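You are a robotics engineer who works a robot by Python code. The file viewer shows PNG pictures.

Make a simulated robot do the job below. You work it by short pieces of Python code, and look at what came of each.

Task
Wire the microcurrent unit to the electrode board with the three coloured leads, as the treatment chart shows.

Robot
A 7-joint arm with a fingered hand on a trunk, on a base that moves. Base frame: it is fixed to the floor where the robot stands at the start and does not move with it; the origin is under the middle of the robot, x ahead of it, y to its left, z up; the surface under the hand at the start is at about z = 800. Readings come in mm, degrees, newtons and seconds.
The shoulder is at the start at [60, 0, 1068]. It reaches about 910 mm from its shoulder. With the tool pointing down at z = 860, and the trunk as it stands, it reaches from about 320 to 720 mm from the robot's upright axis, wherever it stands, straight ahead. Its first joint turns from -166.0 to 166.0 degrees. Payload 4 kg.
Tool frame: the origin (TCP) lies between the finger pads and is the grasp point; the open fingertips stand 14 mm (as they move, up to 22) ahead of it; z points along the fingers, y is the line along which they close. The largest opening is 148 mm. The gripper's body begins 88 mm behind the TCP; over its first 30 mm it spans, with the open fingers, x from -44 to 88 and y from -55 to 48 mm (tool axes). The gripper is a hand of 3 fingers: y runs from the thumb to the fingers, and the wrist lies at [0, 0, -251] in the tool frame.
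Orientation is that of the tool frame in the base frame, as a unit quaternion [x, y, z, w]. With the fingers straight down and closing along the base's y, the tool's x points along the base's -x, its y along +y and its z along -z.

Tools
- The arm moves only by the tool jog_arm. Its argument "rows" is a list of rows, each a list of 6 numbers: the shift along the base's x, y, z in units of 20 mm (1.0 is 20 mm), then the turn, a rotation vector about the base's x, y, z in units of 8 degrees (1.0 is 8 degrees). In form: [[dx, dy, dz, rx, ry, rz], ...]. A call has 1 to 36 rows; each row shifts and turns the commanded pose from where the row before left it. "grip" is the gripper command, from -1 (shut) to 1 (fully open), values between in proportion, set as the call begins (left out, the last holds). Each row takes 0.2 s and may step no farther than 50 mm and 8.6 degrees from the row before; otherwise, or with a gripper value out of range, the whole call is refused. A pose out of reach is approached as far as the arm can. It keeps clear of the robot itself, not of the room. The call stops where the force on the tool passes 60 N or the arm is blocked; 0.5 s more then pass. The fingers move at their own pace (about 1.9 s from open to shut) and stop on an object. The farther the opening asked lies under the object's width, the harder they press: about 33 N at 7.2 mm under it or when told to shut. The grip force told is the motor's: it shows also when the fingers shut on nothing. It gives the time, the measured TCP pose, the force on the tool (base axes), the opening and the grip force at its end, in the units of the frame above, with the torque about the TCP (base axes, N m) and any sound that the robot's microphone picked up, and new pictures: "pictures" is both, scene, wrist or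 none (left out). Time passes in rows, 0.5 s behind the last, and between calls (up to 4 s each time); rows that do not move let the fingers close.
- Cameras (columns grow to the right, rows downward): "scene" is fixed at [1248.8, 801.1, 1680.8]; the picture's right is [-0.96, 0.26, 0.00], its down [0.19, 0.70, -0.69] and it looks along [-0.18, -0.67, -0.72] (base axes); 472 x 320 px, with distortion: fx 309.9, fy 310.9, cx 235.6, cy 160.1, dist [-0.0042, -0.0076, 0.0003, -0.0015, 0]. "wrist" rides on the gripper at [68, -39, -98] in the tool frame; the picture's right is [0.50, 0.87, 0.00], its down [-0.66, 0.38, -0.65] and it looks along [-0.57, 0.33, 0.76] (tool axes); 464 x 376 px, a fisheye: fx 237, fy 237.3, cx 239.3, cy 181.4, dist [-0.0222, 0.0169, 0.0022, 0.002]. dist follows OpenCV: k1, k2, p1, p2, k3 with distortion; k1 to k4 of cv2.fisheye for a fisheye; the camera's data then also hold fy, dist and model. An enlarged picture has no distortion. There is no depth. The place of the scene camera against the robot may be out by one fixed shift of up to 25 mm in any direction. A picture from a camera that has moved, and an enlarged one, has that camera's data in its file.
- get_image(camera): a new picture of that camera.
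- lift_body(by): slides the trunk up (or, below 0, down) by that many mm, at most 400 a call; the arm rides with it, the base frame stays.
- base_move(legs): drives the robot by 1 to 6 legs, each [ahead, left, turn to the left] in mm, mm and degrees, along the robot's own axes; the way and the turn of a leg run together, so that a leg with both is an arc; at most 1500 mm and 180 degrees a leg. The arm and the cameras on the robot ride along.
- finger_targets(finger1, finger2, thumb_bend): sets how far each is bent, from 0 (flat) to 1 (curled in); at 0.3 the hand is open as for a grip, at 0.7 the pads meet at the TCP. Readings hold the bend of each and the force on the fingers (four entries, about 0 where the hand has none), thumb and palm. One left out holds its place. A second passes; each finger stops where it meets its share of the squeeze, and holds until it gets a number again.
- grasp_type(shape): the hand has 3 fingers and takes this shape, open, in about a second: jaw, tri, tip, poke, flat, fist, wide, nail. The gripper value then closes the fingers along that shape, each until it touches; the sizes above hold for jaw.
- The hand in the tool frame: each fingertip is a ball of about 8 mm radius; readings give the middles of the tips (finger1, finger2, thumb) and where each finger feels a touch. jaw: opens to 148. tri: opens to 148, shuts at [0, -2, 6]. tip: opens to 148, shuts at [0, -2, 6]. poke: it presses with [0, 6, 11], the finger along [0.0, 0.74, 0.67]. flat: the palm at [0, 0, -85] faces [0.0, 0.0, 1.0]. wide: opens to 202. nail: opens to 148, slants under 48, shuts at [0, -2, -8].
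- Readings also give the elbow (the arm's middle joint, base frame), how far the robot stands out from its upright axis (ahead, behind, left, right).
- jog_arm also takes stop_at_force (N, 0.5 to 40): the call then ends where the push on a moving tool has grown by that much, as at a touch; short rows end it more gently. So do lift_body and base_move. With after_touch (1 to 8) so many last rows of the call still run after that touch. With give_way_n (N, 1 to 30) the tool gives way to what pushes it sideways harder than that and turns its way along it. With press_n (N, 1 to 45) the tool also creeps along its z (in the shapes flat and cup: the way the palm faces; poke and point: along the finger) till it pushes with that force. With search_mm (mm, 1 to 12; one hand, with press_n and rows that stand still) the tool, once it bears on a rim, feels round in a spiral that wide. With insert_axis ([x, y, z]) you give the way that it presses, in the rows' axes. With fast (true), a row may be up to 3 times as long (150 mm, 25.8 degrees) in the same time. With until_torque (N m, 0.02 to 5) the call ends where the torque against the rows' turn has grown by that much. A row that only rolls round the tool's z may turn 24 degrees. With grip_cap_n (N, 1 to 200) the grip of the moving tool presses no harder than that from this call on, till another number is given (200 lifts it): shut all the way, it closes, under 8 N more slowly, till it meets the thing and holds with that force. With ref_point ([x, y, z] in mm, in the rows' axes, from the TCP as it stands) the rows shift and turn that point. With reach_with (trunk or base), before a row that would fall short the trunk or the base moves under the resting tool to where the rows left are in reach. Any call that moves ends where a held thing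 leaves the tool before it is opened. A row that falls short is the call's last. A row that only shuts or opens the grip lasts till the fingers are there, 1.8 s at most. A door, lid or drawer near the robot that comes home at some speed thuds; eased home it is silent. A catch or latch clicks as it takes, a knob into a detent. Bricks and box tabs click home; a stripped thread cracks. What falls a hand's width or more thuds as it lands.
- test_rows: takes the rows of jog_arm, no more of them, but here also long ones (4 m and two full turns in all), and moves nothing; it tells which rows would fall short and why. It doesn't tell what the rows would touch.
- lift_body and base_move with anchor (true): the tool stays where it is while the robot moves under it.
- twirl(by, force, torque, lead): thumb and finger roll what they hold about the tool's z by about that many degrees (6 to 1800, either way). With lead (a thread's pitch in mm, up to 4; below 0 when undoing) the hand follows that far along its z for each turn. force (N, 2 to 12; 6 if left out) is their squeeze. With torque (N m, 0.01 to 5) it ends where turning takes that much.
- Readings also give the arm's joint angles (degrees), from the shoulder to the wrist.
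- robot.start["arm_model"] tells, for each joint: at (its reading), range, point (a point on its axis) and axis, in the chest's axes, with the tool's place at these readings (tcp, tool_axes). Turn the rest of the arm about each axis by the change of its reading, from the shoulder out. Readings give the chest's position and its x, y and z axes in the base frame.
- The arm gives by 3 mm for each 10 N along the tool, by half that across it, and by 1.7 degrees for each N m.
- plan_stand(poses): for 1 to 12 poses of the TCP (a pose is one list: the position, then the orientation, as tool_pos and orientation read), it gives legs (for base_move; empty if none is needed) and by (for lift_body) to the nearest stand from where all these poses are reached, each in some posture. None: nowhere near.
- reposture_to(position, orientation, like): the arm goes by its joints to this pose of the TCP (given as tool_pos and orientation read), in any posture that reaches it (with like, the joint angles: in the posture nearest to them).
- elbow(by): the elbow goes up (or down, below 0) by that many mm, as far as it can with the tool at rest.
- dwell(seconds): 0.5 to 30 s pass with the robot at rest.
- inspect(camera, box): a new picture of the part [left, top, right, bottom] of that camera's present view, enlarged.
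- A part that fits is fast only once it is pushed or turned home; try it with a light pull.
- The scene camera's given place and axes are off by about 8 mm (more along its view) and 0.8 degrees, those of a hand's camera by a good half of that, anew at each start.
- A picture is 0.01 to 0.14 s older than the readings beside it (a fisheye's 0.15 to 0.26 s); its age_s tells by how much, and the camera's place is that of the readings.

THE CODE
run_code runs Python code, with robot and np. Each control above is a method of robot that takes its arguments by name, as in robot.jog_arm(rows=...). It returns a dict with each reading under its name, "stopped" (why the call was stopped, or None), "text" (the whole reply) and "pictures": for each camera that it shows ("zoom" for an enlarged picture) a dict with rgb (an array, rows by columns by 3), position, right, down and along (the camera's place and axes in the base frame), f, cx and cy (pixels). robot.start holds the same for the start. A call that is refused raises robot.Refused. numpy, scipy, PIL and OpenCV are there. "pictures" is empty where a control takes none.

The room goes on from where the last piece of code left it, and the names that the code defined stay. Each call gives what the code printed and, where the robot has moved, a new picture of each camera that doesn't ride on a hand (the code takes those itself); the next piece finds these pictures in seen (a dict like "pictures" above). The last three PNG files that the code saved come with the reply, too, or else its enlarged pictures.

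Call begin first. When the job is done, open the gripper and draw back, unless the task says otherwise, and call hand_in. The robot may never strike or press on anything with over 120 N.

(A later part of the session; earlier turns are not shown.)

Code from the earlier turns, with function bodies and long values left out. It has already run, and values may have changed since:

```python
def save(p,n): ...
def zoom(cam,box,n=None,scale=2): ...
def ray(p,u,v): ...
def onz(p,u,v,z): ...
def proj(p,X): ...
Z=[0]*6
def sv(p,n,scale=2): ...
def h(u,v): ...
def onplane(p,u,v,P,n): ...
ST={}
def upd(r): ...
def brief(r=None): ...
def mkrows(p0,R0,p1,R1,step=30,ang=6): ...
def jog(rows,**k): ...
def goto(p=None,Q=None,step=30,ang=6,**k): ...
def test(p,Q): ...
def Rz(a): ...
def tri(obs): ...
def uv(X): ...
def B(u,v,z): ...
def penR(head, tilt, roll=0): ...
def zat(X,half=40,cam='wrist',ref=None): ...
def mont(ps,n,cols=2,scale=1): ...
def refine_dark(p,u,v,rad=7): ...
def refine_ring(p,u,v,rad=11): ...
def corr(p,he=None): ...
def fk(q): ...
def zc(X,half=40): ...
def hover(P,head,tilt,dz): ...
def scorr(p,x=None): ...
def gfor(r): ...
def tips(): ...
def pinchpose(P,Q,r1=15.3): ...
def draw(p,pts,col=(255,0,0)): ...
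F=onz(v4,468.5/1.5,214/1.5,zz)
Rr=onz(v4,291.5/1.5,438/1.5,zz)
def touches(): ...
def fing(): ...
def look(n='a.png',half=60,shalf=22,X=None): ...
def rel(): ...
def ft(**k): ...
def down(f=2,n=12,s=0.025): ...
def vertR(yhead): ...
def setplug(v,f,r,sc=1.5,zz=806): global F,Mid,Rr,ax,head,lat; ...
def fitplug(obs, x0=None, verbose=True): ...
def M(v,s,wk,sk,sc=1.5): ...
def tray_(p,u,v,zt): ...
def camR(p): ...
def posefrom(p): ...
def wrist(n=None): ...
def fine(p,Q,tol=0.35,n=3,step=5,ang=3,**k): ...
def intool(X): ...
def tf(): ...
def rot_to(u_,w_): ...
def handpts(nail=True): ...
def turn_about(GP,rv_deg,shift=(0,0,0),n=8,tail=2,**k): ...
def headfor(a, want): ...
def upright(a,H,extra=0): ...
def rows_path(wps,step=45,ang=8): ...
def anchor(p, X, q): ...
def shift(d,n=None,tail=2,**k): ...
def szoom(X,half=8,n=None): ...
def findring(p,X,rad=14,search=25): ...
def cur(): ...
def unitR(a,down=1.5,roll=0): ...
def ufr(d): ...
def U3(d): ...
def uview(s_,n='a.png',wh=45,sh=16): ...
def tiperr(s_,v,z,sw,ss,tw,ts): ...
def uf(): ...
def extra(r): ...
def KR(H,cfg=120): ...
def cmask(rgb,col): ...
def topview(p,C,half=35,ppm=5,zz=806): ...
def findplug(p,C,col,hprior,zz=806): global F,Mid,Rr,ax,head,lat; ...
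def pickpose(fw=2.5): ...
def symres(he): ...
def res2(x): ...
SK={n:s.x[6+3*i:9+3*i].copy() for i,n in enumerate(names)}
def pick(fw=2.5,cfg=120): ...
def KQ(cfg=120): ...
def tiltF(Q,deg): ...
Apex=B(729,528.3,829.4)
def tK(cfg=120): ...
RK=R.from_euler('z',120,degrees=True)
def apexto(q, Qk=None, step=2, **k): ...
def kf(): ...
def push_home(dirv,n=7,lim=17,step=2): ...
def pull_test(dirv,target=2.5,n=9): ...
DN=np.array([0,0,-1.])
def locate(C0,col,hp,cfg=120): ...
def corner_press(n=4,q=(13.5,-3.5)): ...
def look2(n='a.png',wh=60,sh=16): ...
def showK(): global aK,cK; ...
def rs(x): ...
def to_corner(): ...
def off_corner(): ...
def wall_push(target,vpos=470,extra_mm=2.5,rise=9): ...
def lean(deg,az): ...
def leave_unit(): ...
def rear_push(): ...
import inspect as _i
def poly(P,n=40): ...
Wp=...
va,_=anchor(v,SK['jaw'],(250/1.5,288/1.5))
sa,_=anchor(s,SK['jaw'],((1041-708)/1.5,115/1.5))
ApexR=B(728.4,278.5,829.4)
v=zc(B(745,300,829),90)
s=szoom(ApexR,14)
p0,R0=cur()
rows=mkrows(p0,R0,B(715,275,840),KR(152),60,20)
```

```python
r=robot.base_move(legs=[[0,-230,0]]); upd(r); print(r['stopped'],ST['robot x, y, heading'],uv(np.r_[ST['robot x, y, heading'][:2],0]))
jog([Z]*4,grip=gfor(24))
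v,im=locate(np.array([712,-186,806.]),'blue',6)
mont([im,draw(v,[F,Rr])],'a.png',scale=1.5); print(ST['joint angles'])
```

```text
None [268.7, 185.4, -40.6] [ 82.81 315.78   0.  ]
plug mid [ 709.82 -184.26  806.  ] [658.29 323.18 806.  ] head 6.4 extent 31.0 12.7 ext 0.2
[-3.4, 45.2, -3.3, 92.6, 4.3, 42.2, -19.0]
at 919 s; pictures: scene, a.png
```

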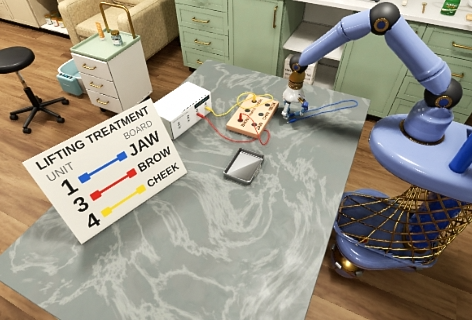

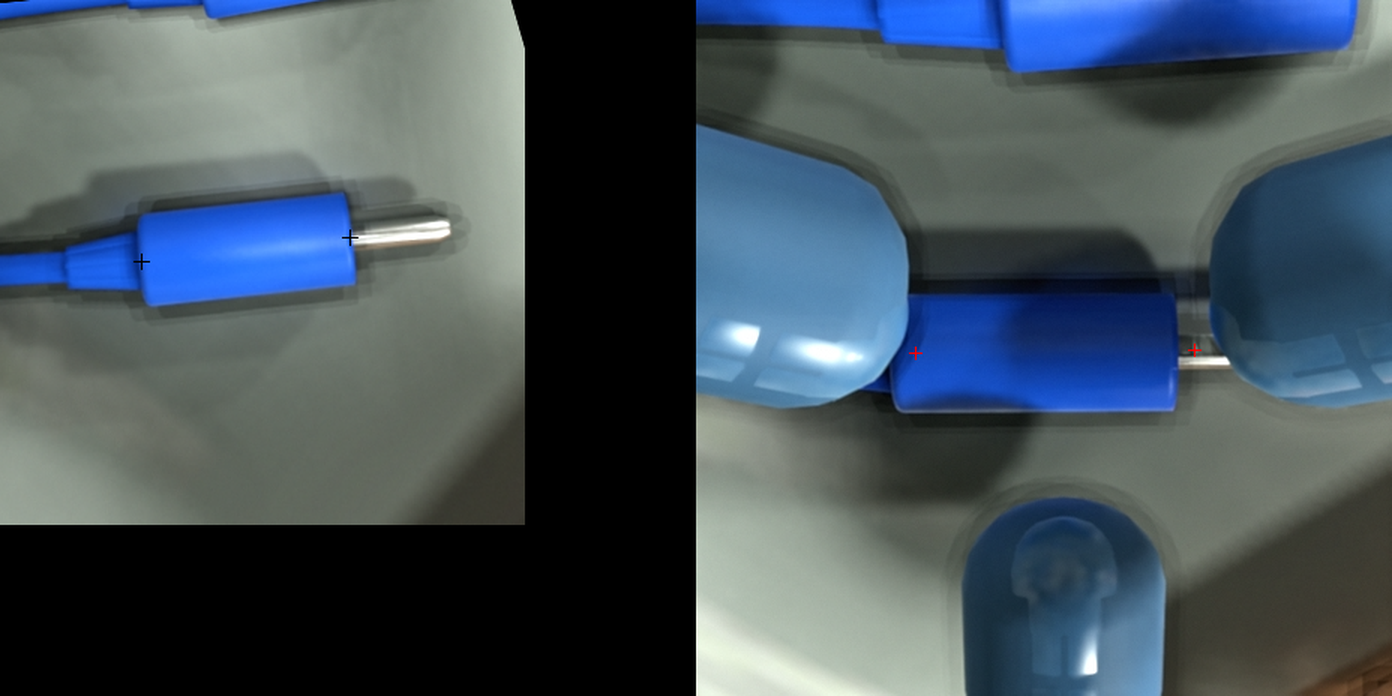

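```python
setplug(v,(1175-696,353),(896-696,354))
pick(2.0)
v=zc(cur()[0],55); sv(v,'a.png',1.5); print(tK(),ST['finger forces'])
```

```text
plug [ 721.94 -183.38  806.  ] [ 694.04 -186.2   806.  ] head 5.775874203540103 len 28.039162807919986
tip [[26.9, 14.9, 1.7], [15.1, -9.8, 2.4], [3.0, 13.7, 1.7]]
touch [[28.3, 8.8, 0.3], [15.3, -5.9, -2.2], [2.4, 8.2, 0.7]]
[2.4, 6.7, 0.0, 0.0, 2.1, 0.0] [709.6, -177.6, 799.8]
bend [0.72, 0.71, 0.59] ff [2.3, 4.2, 0.1, 0.0, 1.9, 0.1] tips [[12.9, 5.9, -9.0], [-14.7, 7.7, -9.5], [-0.4, -14.5, -8.9]] touch [[6.7, 10.1, -9.0], [-8.4, 4.8, -7.9], [-6.2, -11.7, -8.7]] gf 5.4
[[-12.1, 0.8, -9.0], [0.0, -9.7, -7.9], [13.2, 0.5, -8.7]] [2.3, 4.2, 0.1, 0.0, 1.9, 0.1]
at 927 s; pictures: scene, a.png
```

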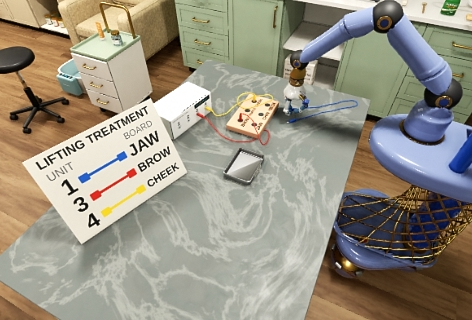

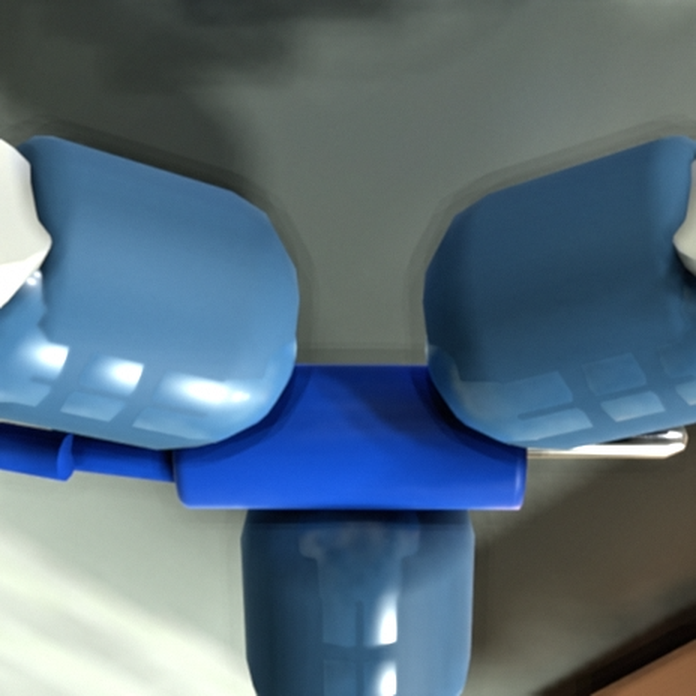

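```python
Apex=B(728.8,278.3,829.4)
def to_corner2(q=(12,-4.3),H=152):
    Qc=KR(H); QK=vertR(H+90); pc=Apex-QK.apply([q[0],q[1],0])
    shift([0,0,862-cur()[0][2]],n=4,tail=0)
    goto(np.r_[pc[:2],862],Qc,step=6,ang=5); goto(np.r_[pc[:2],838],Qc,step=4); jog([Z,Z]); print(ST['finger forces'],tK(),ST['joint angles'])
to_corner2()
v,s=look2(wh=65,sh=18); print(proj(v,Apex)*1.5,KQ().inv().apply(Apex-cur()[0]))
```

```text
[2.1, 4.1, 0.0, 0.1, 2.0, 0.0] [[-11.2, 1.7, -8.3], [0.5, -10.1, -7.2], [12.9, 1.6, -7.5]] [20.9, 55.8, 28.8, 72.9, -27.9, 58.4, -150.8]
[243.85 342.6 ] [12.16 -4.51  7.75]
at 937 s; pictures: scene, a.png
```

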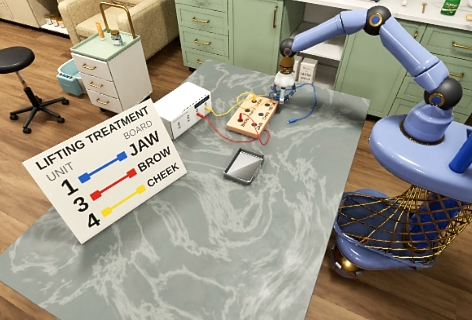

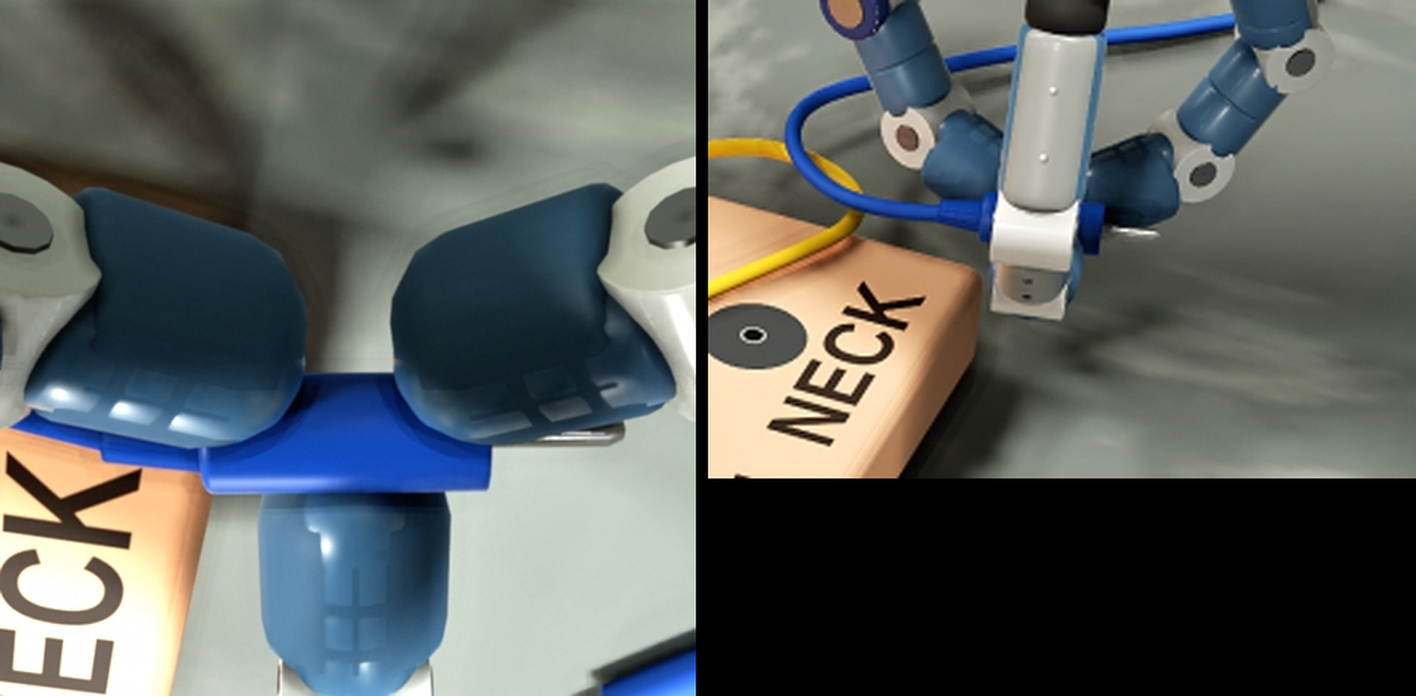

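```python
corner_press(4,(12,-4.3))
v,s=look2(wh=55,sh=14)
```

```text
[12.42 -4.1   4.54]
[11.87 -4.19  2.53] [-0.03  0.35 -0.05] [2.0, 4.2, 0.1, 0.0, 2.1, 0.1] [[-11.7, 1.5, -7.8], [-0.6, -9.9, -7.0], [12.3, 1.8, -8.1]]
[12.1  -4.56 -0.91] [ 0.07  0.33 -3.22] [2.1, 4.9, 0.1, 0.1, 3.2, 0.0] [[-10.1, 1.8, -7.8], [0.5, -10.2, -8.0], [11.5, 1.5, -8.5]]
[12.36 -4.27 -3.09] [-1.06 -0.13 -2.77] [2.3, 5.2, 0.0, 0.0, 2.6, 0.0] [[-10.4, 1.8, -7.1], [0.6, -10.0, -7.6], [11.2, 0.4, -11.5]]
[13.13 -4.33 -7.56] [-0.66 -0.19 -0.67] [1.8, 3.0, 0.1, 0.0, 1.1, 0.0] [[-10.2, 1.2, -5.1], [-1.1, -9.7, -8.4], [11.6, 1.9, -11.6]]
at 943 s; pictures: scene, a.png
```

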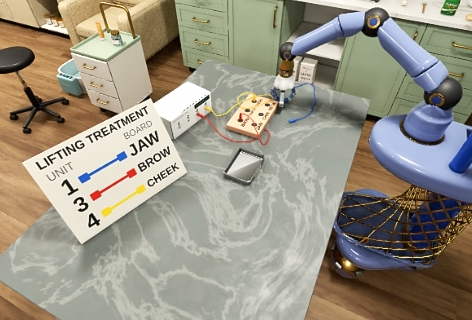

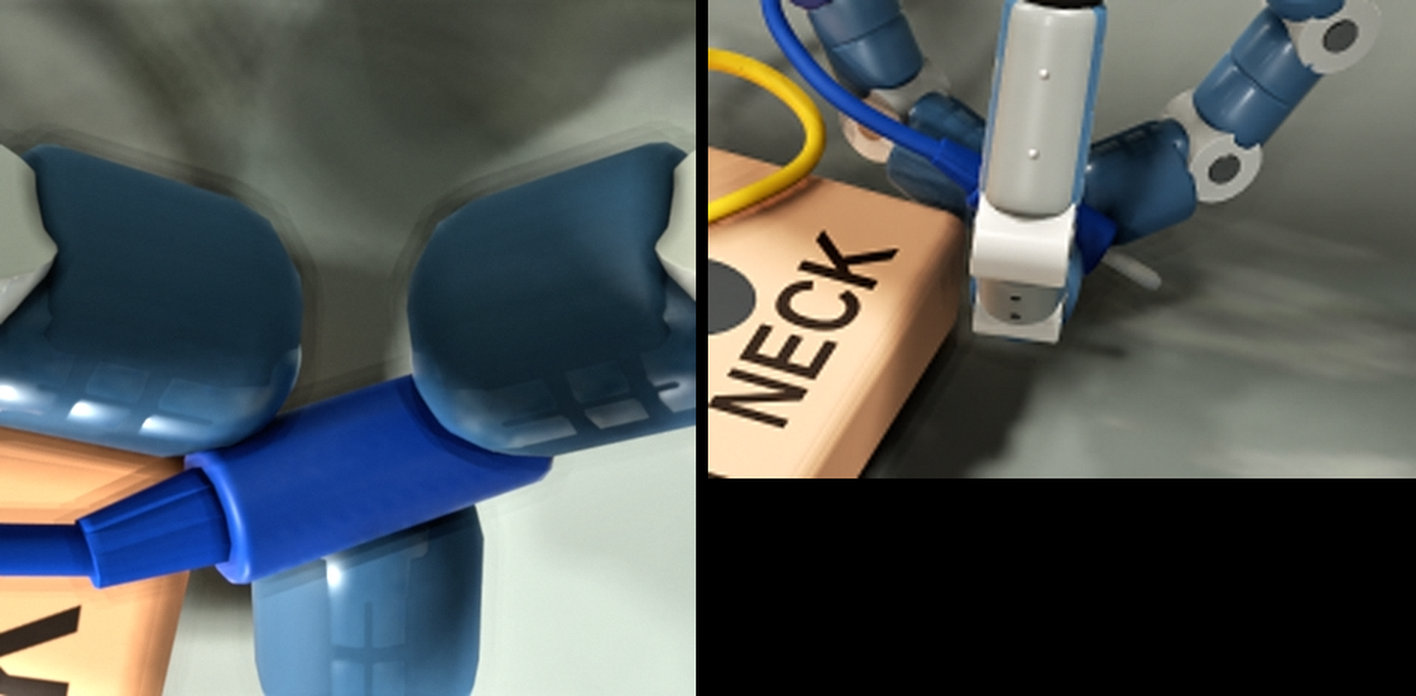

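```python
x0=(RK.inv().apply([1,-4,-8.]),RK.inv().apply([-0.9,0,0.4]))
c,a=fitplug(M(v,s,dict(front=(525,420),rear=(215,517),rel=(88,553)),dict(tip=(1160,285),front=(1100,248),rel=(940,150))),x0); showK()
QK=KQ()
shift(QK.apply([1.5,0,3]),n=3,stop_at_force=5); print(QK.inv().apply(Apex-cur()[0]),kf(),ST['finger forces'],tK())
v,s=look2(wh=55,sh=14)
```

```text
centre [-4.14  3.65 -8.09] axis [0.41 0.8  0.45] angle to z 63.5 res [-0.6  0.1 -0.  -0.1  0.3  0.   0.5 -0.1  0.4 -0.  -0.  -0.  -0. ]
K centre [-1.09 -5.41 -8.09] axis [-0.89 -0.05  0.45] tip [-26.13  -6.75   4.38] rear low rim [14.23 -4.59 -8.69]
[ 11.78  -4.54 -10.26] [-0.19 -0.2  -0.74] [2.2, 3.2, 0.1, 0.1, 1.2, 0.0] [[-9.0, 1.8, -3.3], [-0.8, -9.1, -8.8], [10.5, 2.5, -13.5]]
at 944 s; pictures: scene, a.png
```

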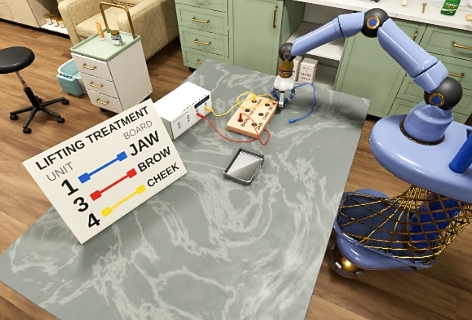

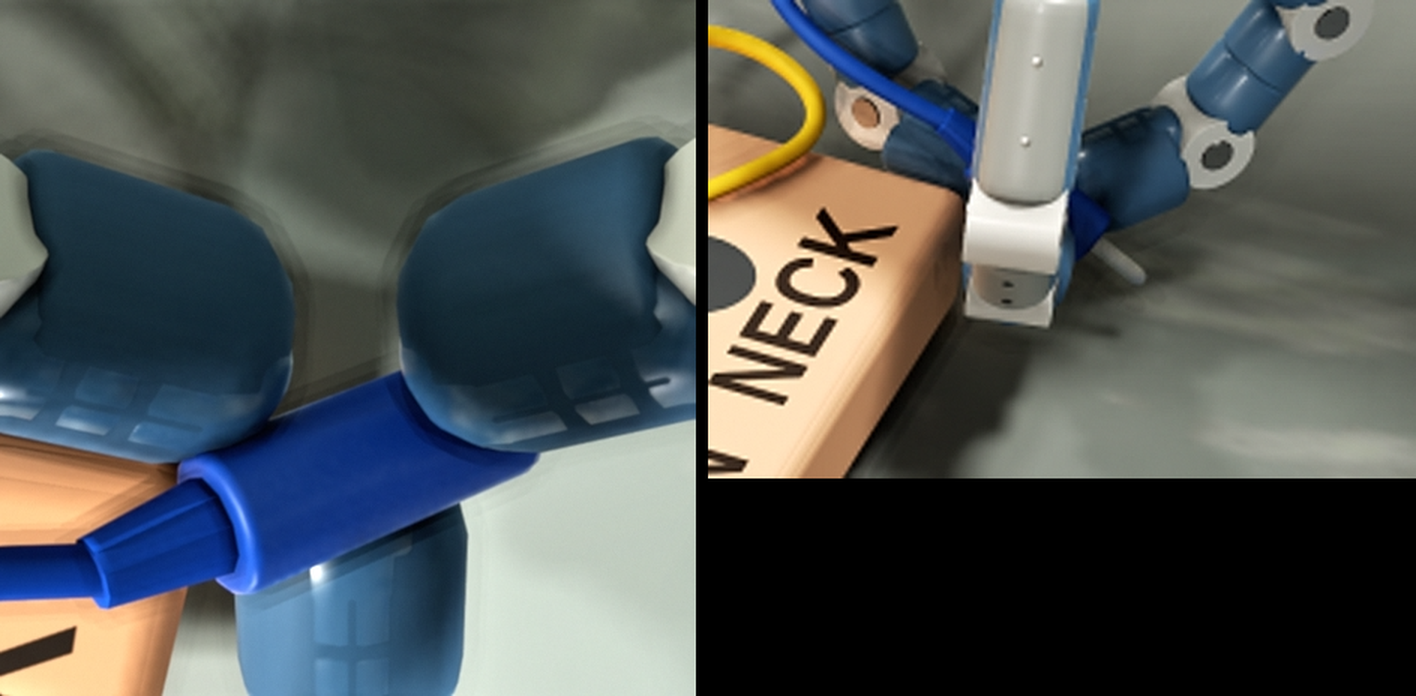

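```python
shift(QK.apply([1.2,0.2,3]),n=3,stop_at_force=5); print(QK.inv().apply(Apex-cur()[0]),kf(),ST['finger forces'],tK())
v,s=look2(wh=55,sh=14)
```

```text
[ 10.46  -3.43 -13.39] [-0.2   0.03 -0.1 ] [2.9, 3.6, 0.1, 0.0, 1.5, 0.0] [[-9.0, 1.7, -5.7], [-0.6, -8.7, -8.6], [9.2, 2.4, -12.7]]
at 946 s; pictures: scene, a.png
```

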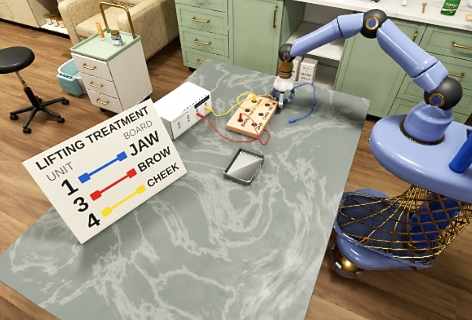

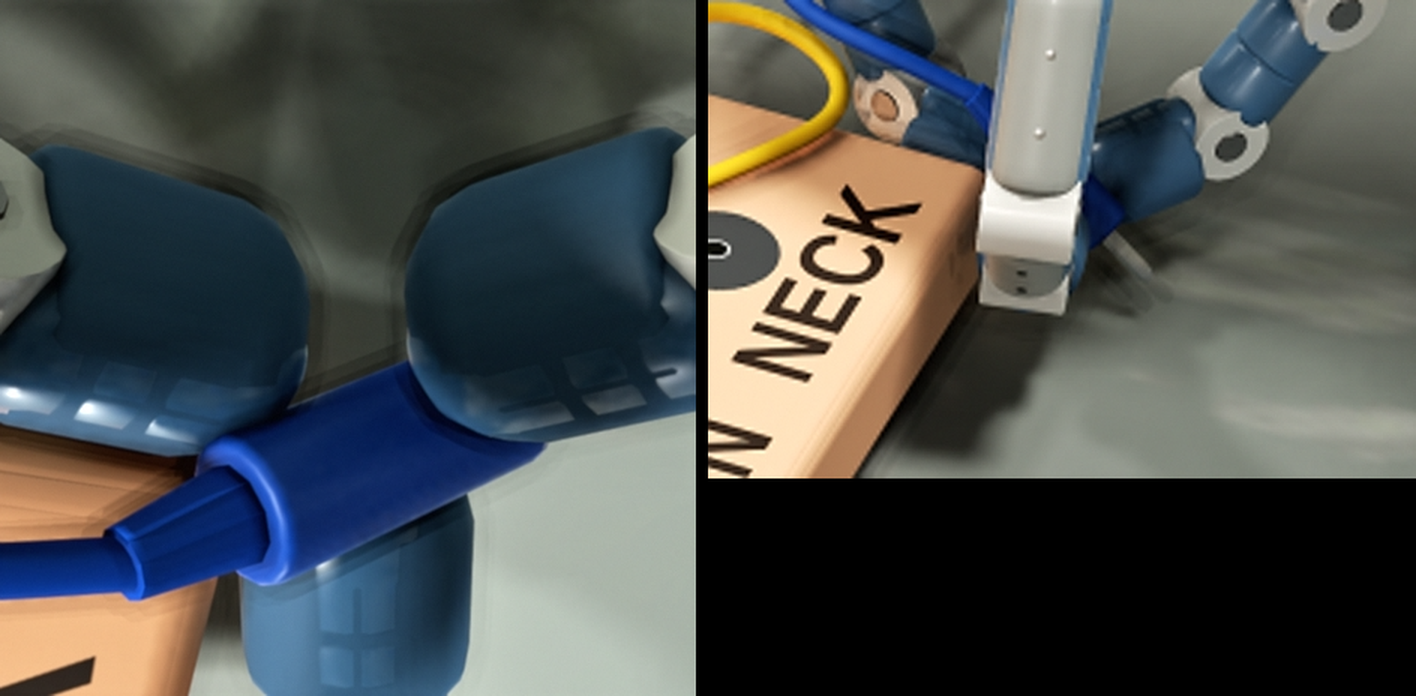

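```python
c,a=fitplug(M(v,s,dict(front=(520,405),rear=(243,510),rel=(125,562)),dict(tip=(1150,278),front=(1103,228),rel=(975,100))),(c,a)); showK()
off_corner(); print(tK(),ST['finger forces'])
goto(B(705,300,855),KR(110),step=6,ang=5); jog([Z]); v,s=look2(wh=60,sh=14)
```

```text
centre [-1.66  3.65 -9.24] axis [0.26 0.75 0.6 ] angle to z 52.9 res [-0.7 -0.   0.   0.2  0.2 -0.2  0.9 -0.   0.6  0.1 -0.3 -0.2 -0. ]
K centre [-2.33 -3.26 -9.24] axis [-0.78 -0.15  0.6 ] tip [-24.28  -7.38   7.64] rear low rim [ 12.38  -0.5  -12.65]
[[-7.4, 1.6, -5.1], [-0.9, -8.9, -9.0], [9.4, 3.5, -12.7]] [3.9, 4.7, 0.1, 0.0, 2.2, 0.0]
at 951 s; pictures: scene, a.png
```

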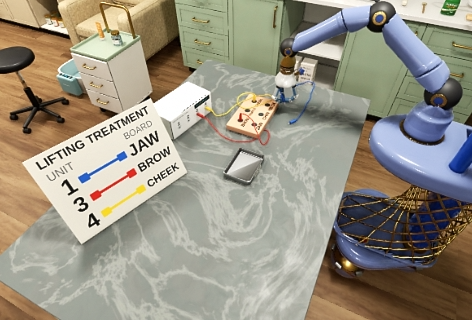

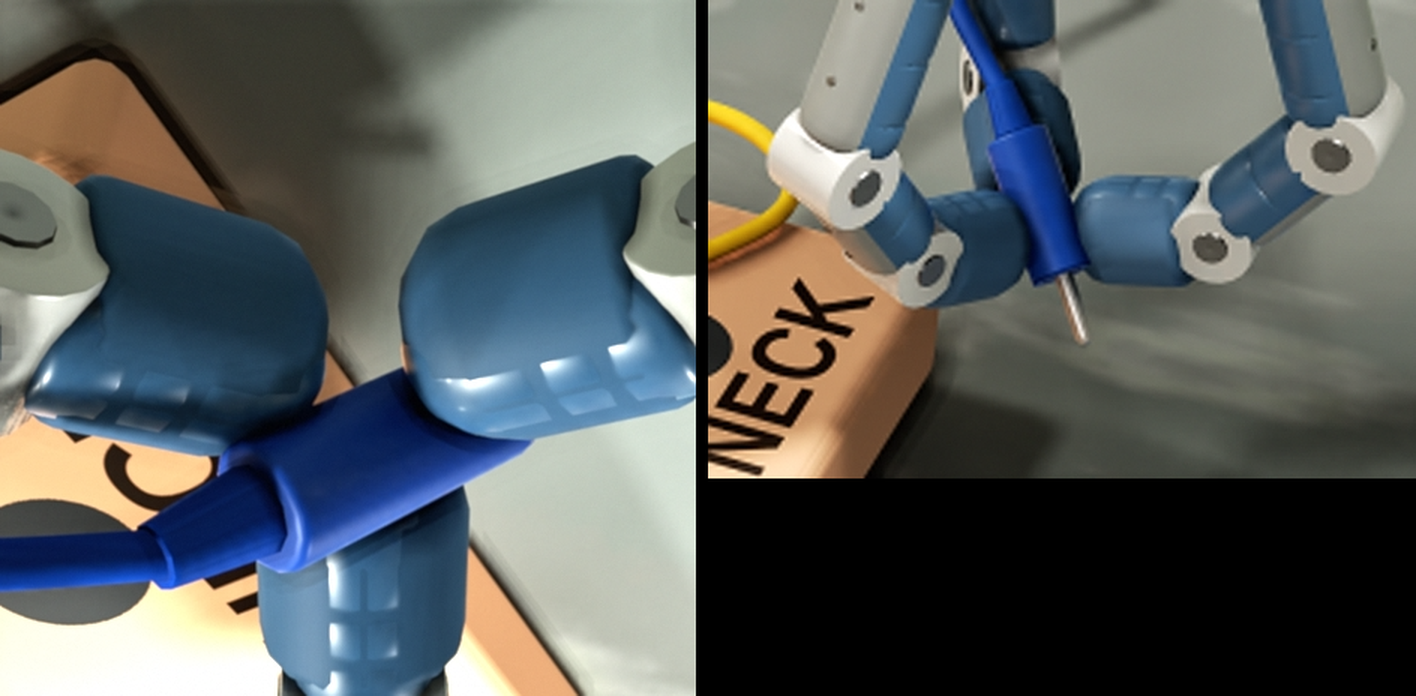

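```python
c,a=fitplug(M(v,s,dict(front=(505,405),rear=(263,505),rel=(155,557)),dict(tip=(1082,343),front=(1060,268),rear=(1017,137),rel=(997,84))),(c,a)); showK()
wall_push(lean(7,170),vpos=330,rise=9.5)
jog([Z]*4,grip=-1,grip_cap_n=10); print(ST['finger forces'],tK())
goto(None,KR(110),ang=5); jog([Z])
v,s=look2(wh=65)
```

```text
centre [-1.97  4.21 -9.26] axis [0.25 0.74 0.62] angle to z 51.7 res [-0.5  0.2  0.   0.2  0.5 -0.4  0.5 -0.2  0.2  0.2 -0.4 -0.3 -0.2 -0.1 -0. ]
K centre [-2.66 -3.81 -9.26] axis [-0.77 -0.15  0.62] tip [-24.2   -8.11   8.11] rear low rim [ 11.94  -0.89 -13.  ]
H -25.63632143370372 L 29.697755199250917 [698.52 331.54 833.  ] tip z 824.8930892194428
[707.72 331.48 836.05] [ 1.26  0.77 -0.58] [5.6, 5.2, 0.1, 0.0, 1.1, 0.0] [[-7.4, 3.1, -4.5], [-1.0, -7.7, -9.2], [6.4, 2.2, -13.3]]
[714.92 333.24 839.51] [ 1.76  0.06 -0.27] [5.4, 5.4, 0.0, 0.1, 0.1, 0.0] [[-5.8, 2.7, -4.6], [-0.7, -8.2, -5.8], None]
STOPPED: stopped in row 5: the held thing left the tool; the commanded pose is now the measured one
[720.48 331.16 841.62] [0.79 0.73 0.1 ] [4.3, 4.2, 0.1, 0.0, 0.0, 0.0] [[-6.4, 3.0, -4.9], [-0.9, -7.1, -5.9], None]
[8.3, 8.3, 0.0, 0.0, 1.8, 0.0] [[-5.8, 3.4, -3.9], [-1.0, -8.0, -5.2], [3.0, 1.5, -11.1]]
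at 983 s; pictures: scene, a.png
```

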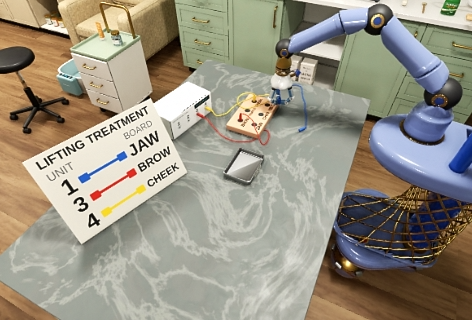

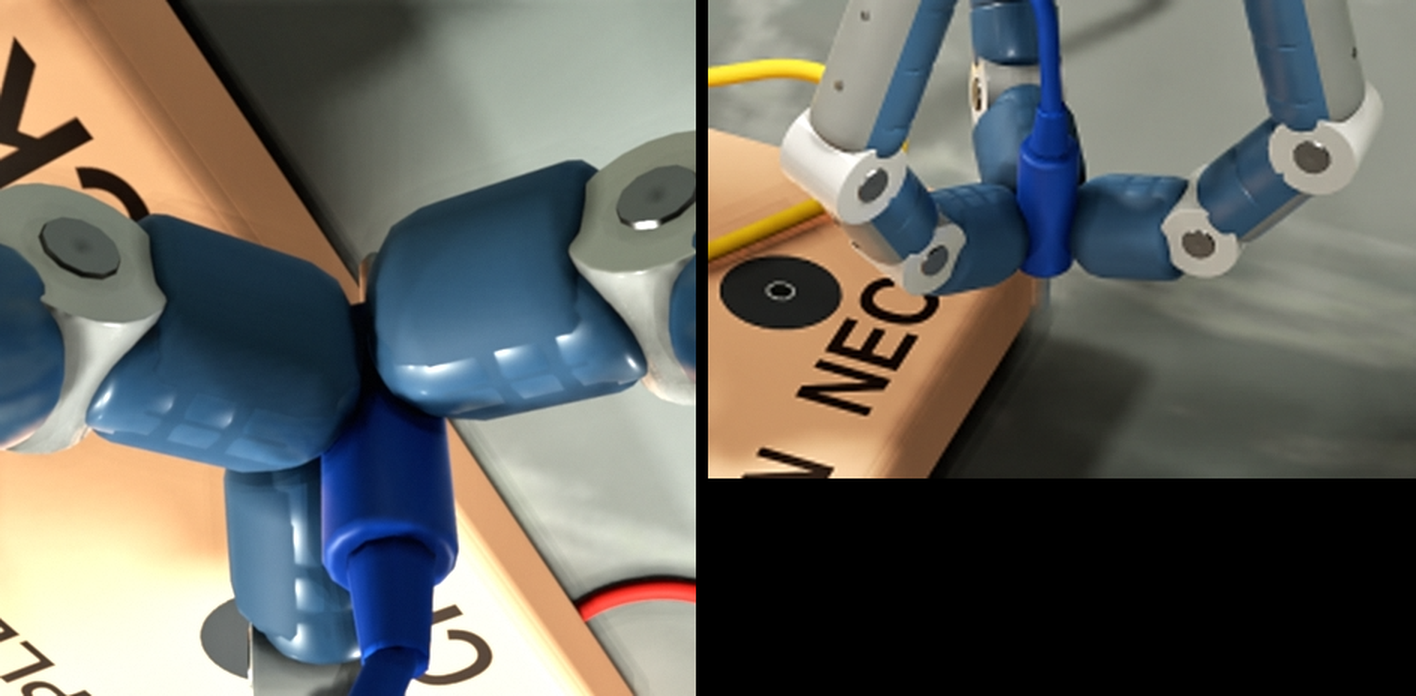

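```python
c,a=fitplug(M(v,s,dict(tip=(372,258),rear=(390,552),rel=(394,660)),dict(tip=(1042,313),front=(1045,260),rear=(1049,150),rel=(1052,108))),(RK.inv().apply([-2,-3,-8.]),np.array([0,0,1.]))); showK()
print([np.round(RK.apply(f),1) for f in ST['fingertips']],ST['finger forces'])
```

```text
centre [-1.18  4.17 -8.97] axis [ 0.06 -0.05  1.  ] angle to z 4.7 res [ 0.5 -0.4  0.3  0.2  0.4 -0.7 -0.7 -0.3 -0.8 -0.5 -0.7 -0.7 -0.8 -0.6 -0. ]
K centre [-3.02 -3.1  -8.97] axis [0.01 0.08 1.  ] tip [-2.67 -0.82 18.93] rear low rim [ -4.14 -10.45 -22.41]
[array([-9.4,  8.8, -8. ]), array([  3.7, -12.4,  -8.1]), array([  7.1,   3.7, -10.5])] [9.1, 9.9, 0.0, 0.0, 4.7, 0.0]
at 983 s; pictures: none, as the robot has not moved
```

```python
tipT=c+28*a
Qi=rot_to(cur()[1].apply(a),[0,0,-1])*cur()[1]
p=SK['jaw']+[0,0,14]-Qi.apply(tipT); print(uv(p),uv(p+Qi.apply([0,0,-251])))
r=robot.test_rows(rows=mkrows(*cur(),p,Qi,60,20)); print(r['text'][:100])
if 'every row' in r['text']:
    goto(B(745,420,868),Qi,step=10,ang=4,stop_at_force=4,grip_cap_n=8); goto(p,Qi,step=6,stop_at_force=4); jog([Z,Z]); print(cur()[0]+cur()[1].apply(tipT)-SK['jaw'],ST['joint angles'],uf(),ST['finger forces'],[np.round(RK.apply(f),1) for f in ST['fingertips']])
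    v=zc(SK['jaw']+[0,0,20],70); s=szoom(SK['jaw']+[0,0,20],16); mont([v,s],'a.png',scale=1.5)
    print(proj(v,SK['jaw'])*1.5,proj(s,SK['jaw'])*1.5+[708,0])
```

```text
[770.06 475.57 862.06] [ 762.8   456.22 1112.2 ]
every row is in reach
fingertips at the last pose, as now bent (base frame): [[882.0, -135.0, 870.0]
[-1.4   0.55 15.09] [-3.9, 64.0, 22.5, 47.8, -17.6, 68.1, -100.7] [-0.43 -0.14 -0.19] [8.1, 8.9, 0.0, 0.1, 4.2, 0.1] [array([-9.4,  8.8, -8. ]), array([  3.4, -11.5,  -7.1]), array([  7.2,   4.1, -10.4])]
[351.12 263.13] [1047.54  301.85]
at 991 s; pictures: scene, a.png
```

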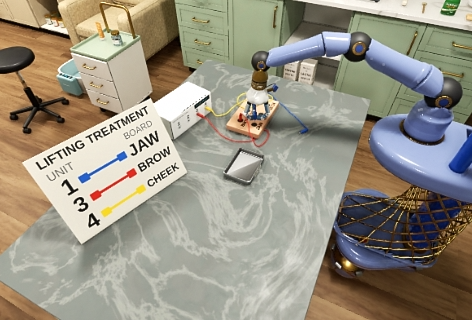

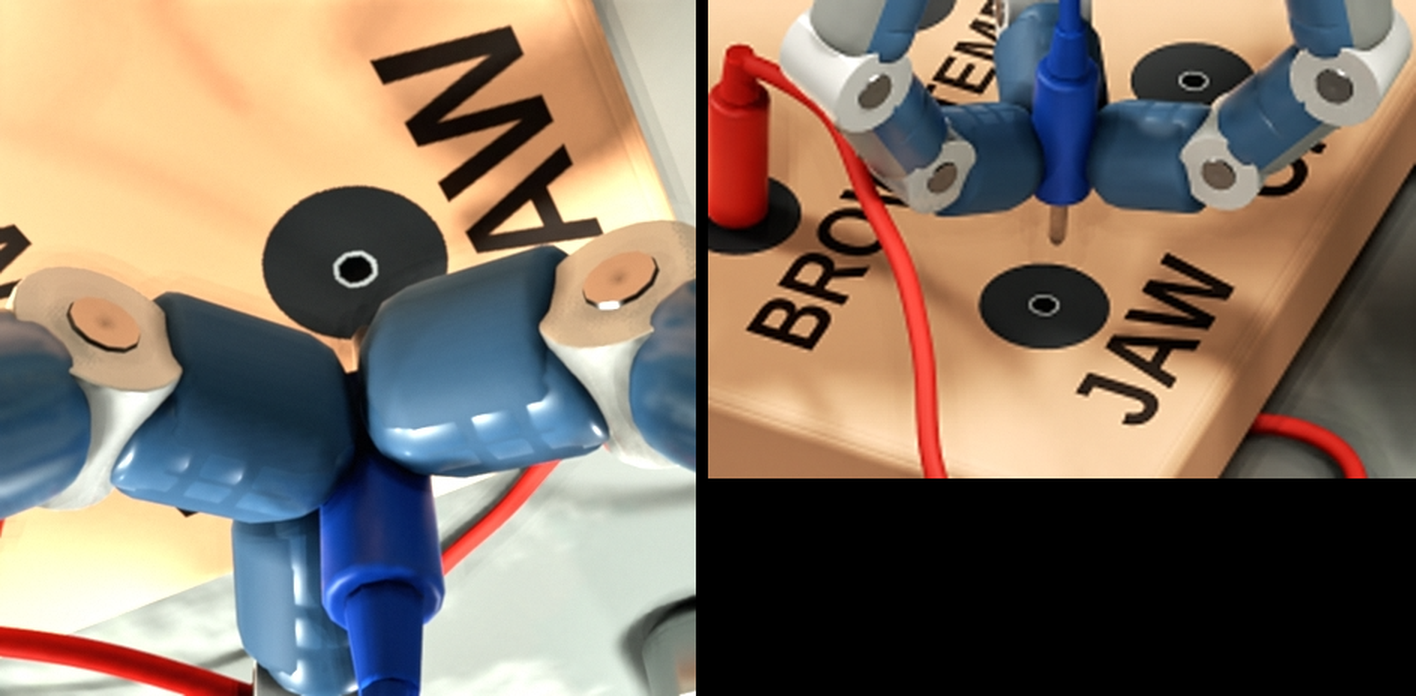

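```python
d,e=tiperr('jaw',v,s,(355,268),(1044,305),(366,333),(1057,242)); print(d,e)
shift(np.array([0,0,3])-d,n=6,stop_at_force=2); print(uf())
v=zc(SK['jaw']+[0,0,3],25); s=szoom(SK['jaw']+[0,0,8],8); mont([v,s],'a.png',scale=1.5)
t,Q=cur(); tp=t+Q.apply(tipT); print(tp-SK['jaw'])
```

```text
[-1.73  0.51 15.48] [0.2, 0.2]
[-0.27  0.18  0.34]
[ 0.46 -0.76  2.27]
at 992 s; pictures: scene, a.png
```

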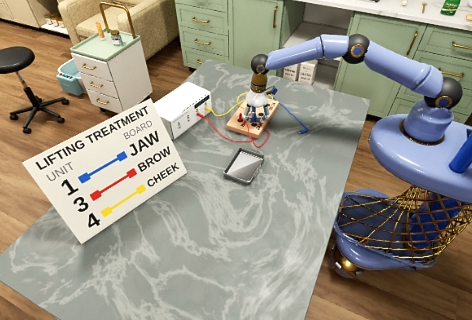

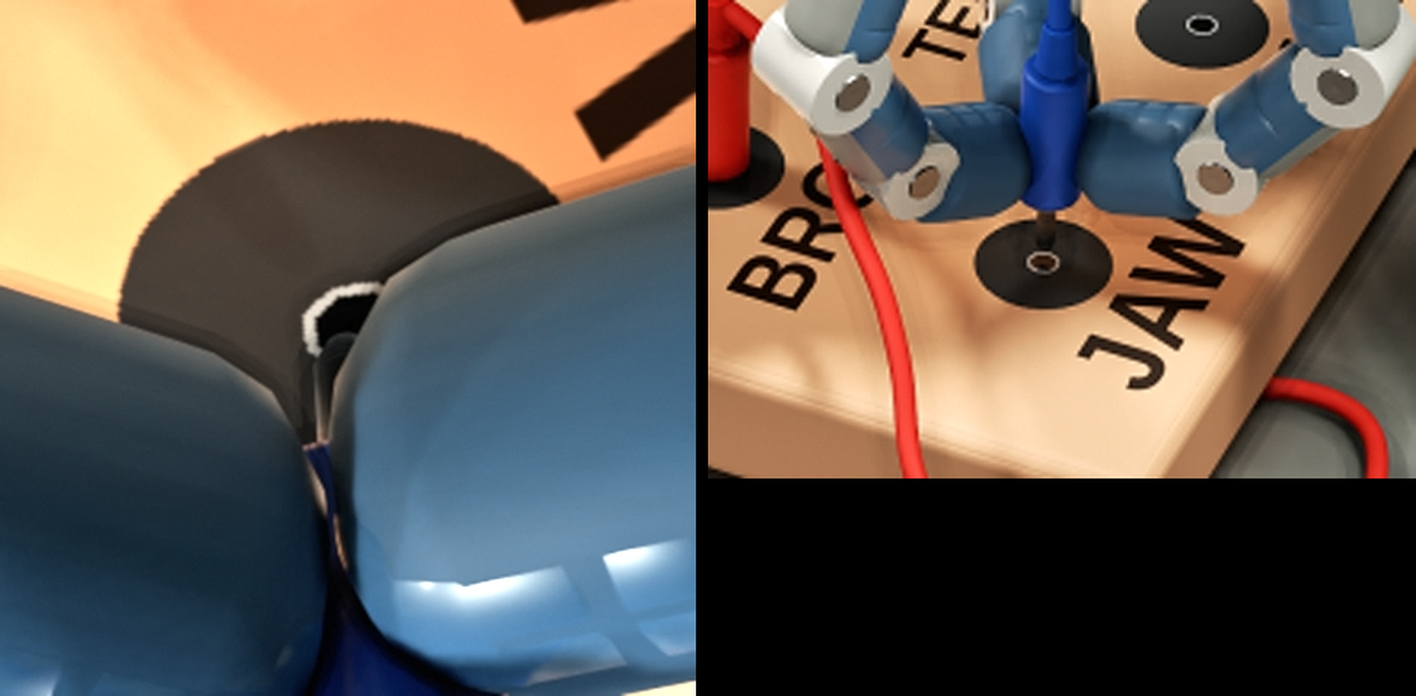

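```python
for i in range(7):
    shift(np.array([0,0,-2.]),n=2,stop_at_force=4); t,Q=cur(); f=np.array(ST['mean force']); print(t+Q.apply(tipT)-SK['jaw'],f,ST['finger forces'])
    if ST['stopped'] or f[2]>4: break
v=zc(SK['jaw']+[0,0,12],50); s=szoom(SK['jaw']+[0,0,10],10); mont([v,s],'a.png',scale=1.5)
```

```text
[-0.17 -0.29  0.43] [-0.21  0.33  0.2 ] [8.2, 8.9, 0.0, 0.1, 4.0, 0.0]
[ 0.67 -0.39 -1.86] [-0.11  0.89  0.71] [8.5, 9.1, 0.1, 0.0, 4.0, 0.1]
[ 0.63 -0.01 -3.39] [-0.72  1.05  1.53] [9.3, 9.1, 0.1, 0.0, 4.0, 0.0]
[ 1.27 -0.9  -4.56] [-0.41  1.06  3.42] [9.7, 9.7, 0.0, 0.0, 4.0, 0.0]
[ 0.46 -0.24 -5.8 ] [-0.52  0.75  3.38] [9.8, 9.8, 0.0, 0.0, 4.1, 0.0]
[ 0.59 -0.2  -6.97] [-0.37  0.43  4.02] [9.7, 9.8, 0.0, 0.0, 4.2, 0.1]
at 998 s; pictures: scene, a.png
```

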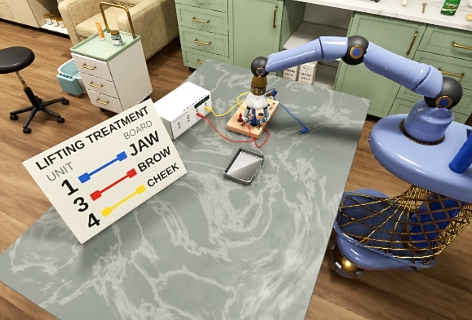

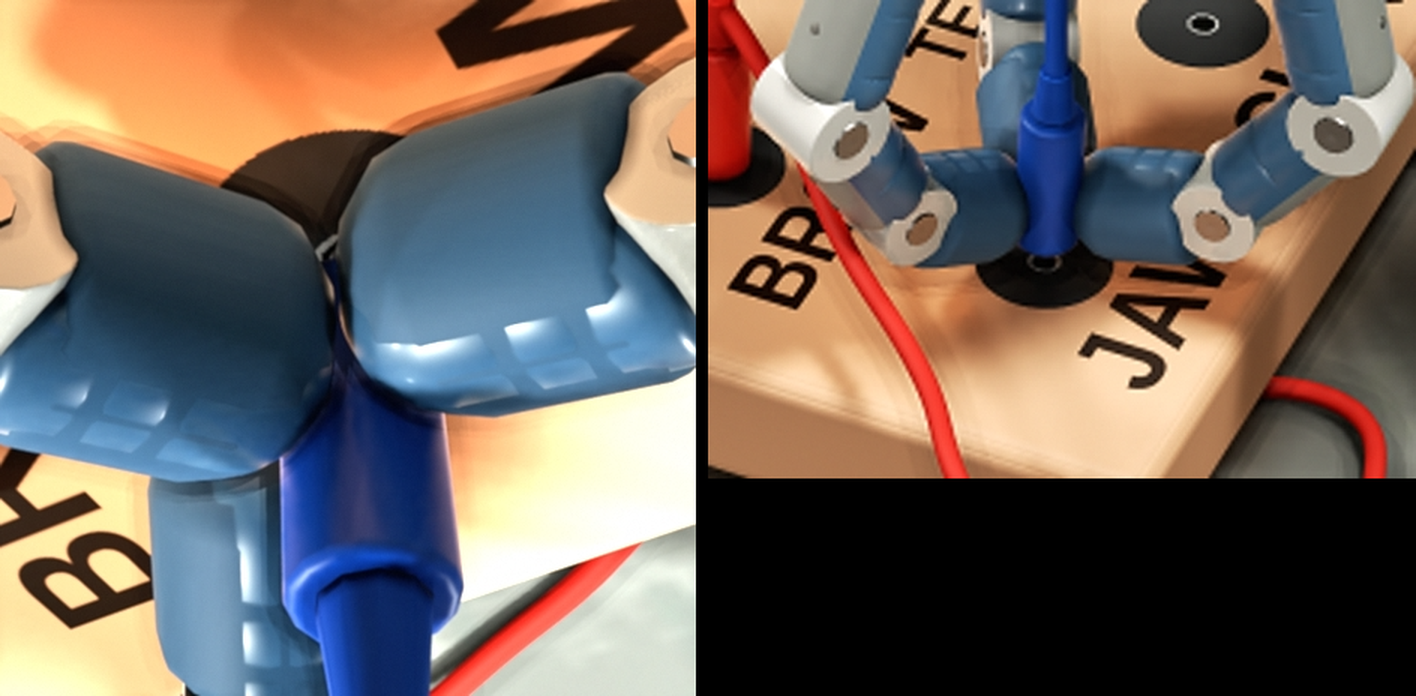

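```python
shift([0,0,-1.5],n=2,stop_at_force=3); print(ST['mean force'])
jog([Z]*4,grip=gfor(20)); print(uf(),ST['finger forces'])
d=KQ().apply([-3,-2,0]); d[2]=8
shift(d,n=4); jog([Z]*6,grip=-1,grip_cap_n=14); print(uf(),ST['finger forces'],tK())
sn=push_home(DN,n=2)
v=zc(SK['jaw']+[0,0,12],50); s=szoom(SK['jaw']+[0,0,10],10); mont([v,s],'a.png',scale=1.5)
```

```text
[-0.17, 1.11, 6.2]
[-0.   -0.14  0.41] [0.1, 0.1, 0.1, 0.0, 0.1, 0.1]
[-0.37 -0.57  0.04] [12.4, 11.6, 0.0, 0.0, 11.9, 0.0] [[-5.2, 3.2, -5.4], [-0.1, -6.0, -9.5], [4.1, 2.3, -6.2]]
[ 894.7 -139.3  844.2] [-1.24 -0.03  2.18] [13.0, 11.9, 0.1, 0.1, 12.5, 0.0] []
[ 894.6 -138.9  844.5] [-0.89  0.8   6.3 ] [14.3, 13.0, 0.0, 0.1, 13.7, 0.0] []
at 1007 s; pictures: scene, a.png
```

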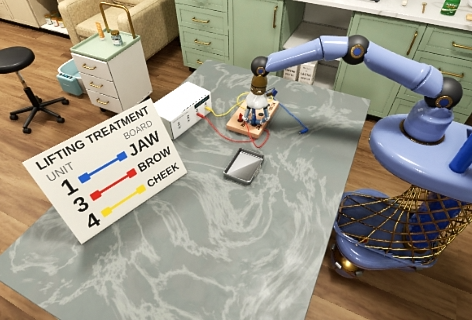

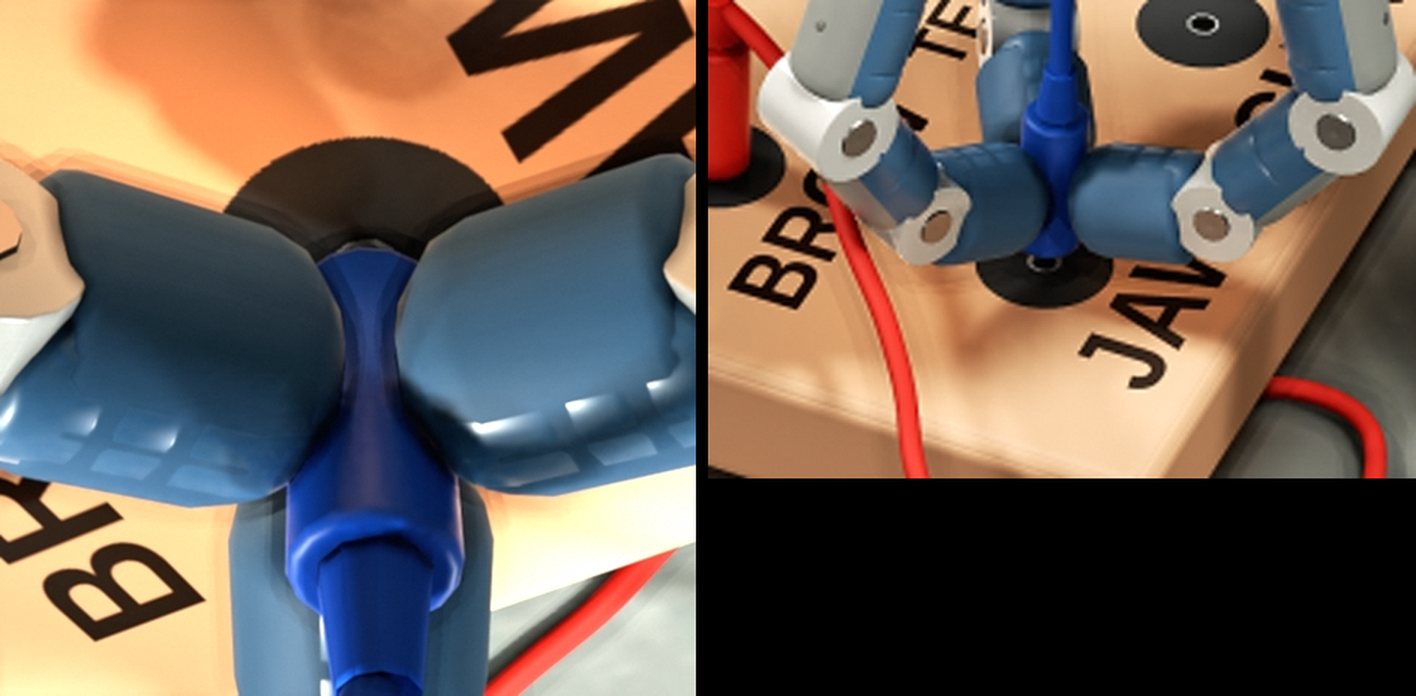

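```python
sn=push_home(DN,n=7); print(sn,tK())
if sn: pull_test(DN,n=14)
v=zc(SK['jaw']+[0,0,12],50); s=szoom(SK['jaw']+[0,0,10],10); mont([v,s],'a.png',scale=1.5)
```

```text
[ 894.6 -139.8  842.9] [-1.29  0.01  8.87] [15.0, 13.8, 0.0, 0.0, 14.4, 0.0] []
[ 895.7 -139.5  842.6] [-0.76  0.26 10.56] [15.7, 15.0, 0.0, 0.0, 15.1, 0.0] []
[ 894.6 -138.9  841.4] [-0.59 -0.24 12.63] [16.1, 15.6, 0.0, 0.0, 15.9, 0.0] []
[ 895.1 -139.2  838. ] [-0.31 -0.15 10.73] [15.4, 15.5, 0.0, 0.0, 15.4, 0.0] ['heard: snap']
[ 895.1 -139.2  837.8] [ 0.4   0.16 13.09] [16.1, 15.7, 0.0, 0.0, 16.0, 0.1] []
True [[-5.8, 3.9, -5.0], [-0.3, -5.6, -7.1], [4.1, 2.7, -5.2]]
pull 3.0 [ 895.5 -139.5  841.8] []
at 1020 s; pictures: scene, a.png
```

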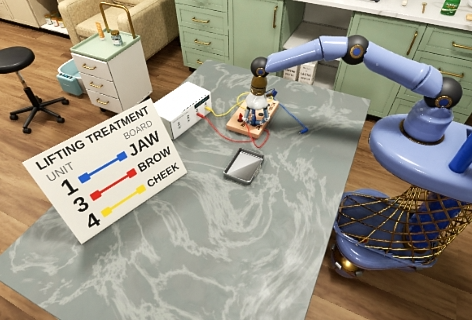

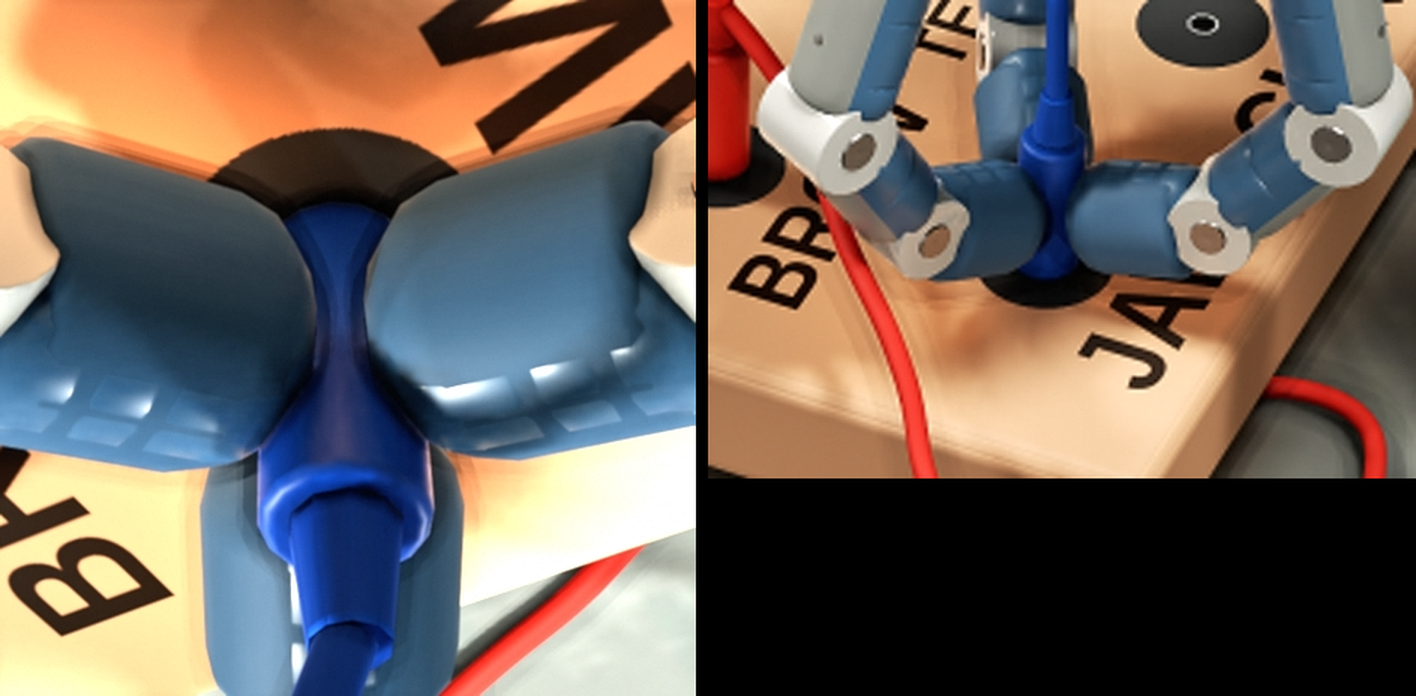

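```python
jog([Z]*4,grip=gfor(27)); shift([0,0,25],n=6,stop_at_force=3); print(uf(),ST['finger forces'])
jog([Z]*4,grip=gfor(45)); print(uf(),ST['finger forces'])
shift(np.array([0,0,85]),n=10,stop_at_force=3); print(uf(),ST['finger forces'])
s1_=szoom(SK['jaw']+[0,0,30],32); s2_=zoom('scene',[200,70,350,172]); mont([s1_,s2_],'a.png',scale=1.5)
```

```text
[-0.43 -0.34  0.32] [0.0, 0.1, 0.0, 0.1, 0.0, 0.0]
[-0.08 -0.08  0.04] [0.1, 0.1, 0.1, 0.0, 0.0, 0.1]
[-0.36 -0.28  0.55] [0.0, 0.1, 0.0, 0.0, 0.1, 0.0]
at 1030 s; pictures: scene, a.png
```

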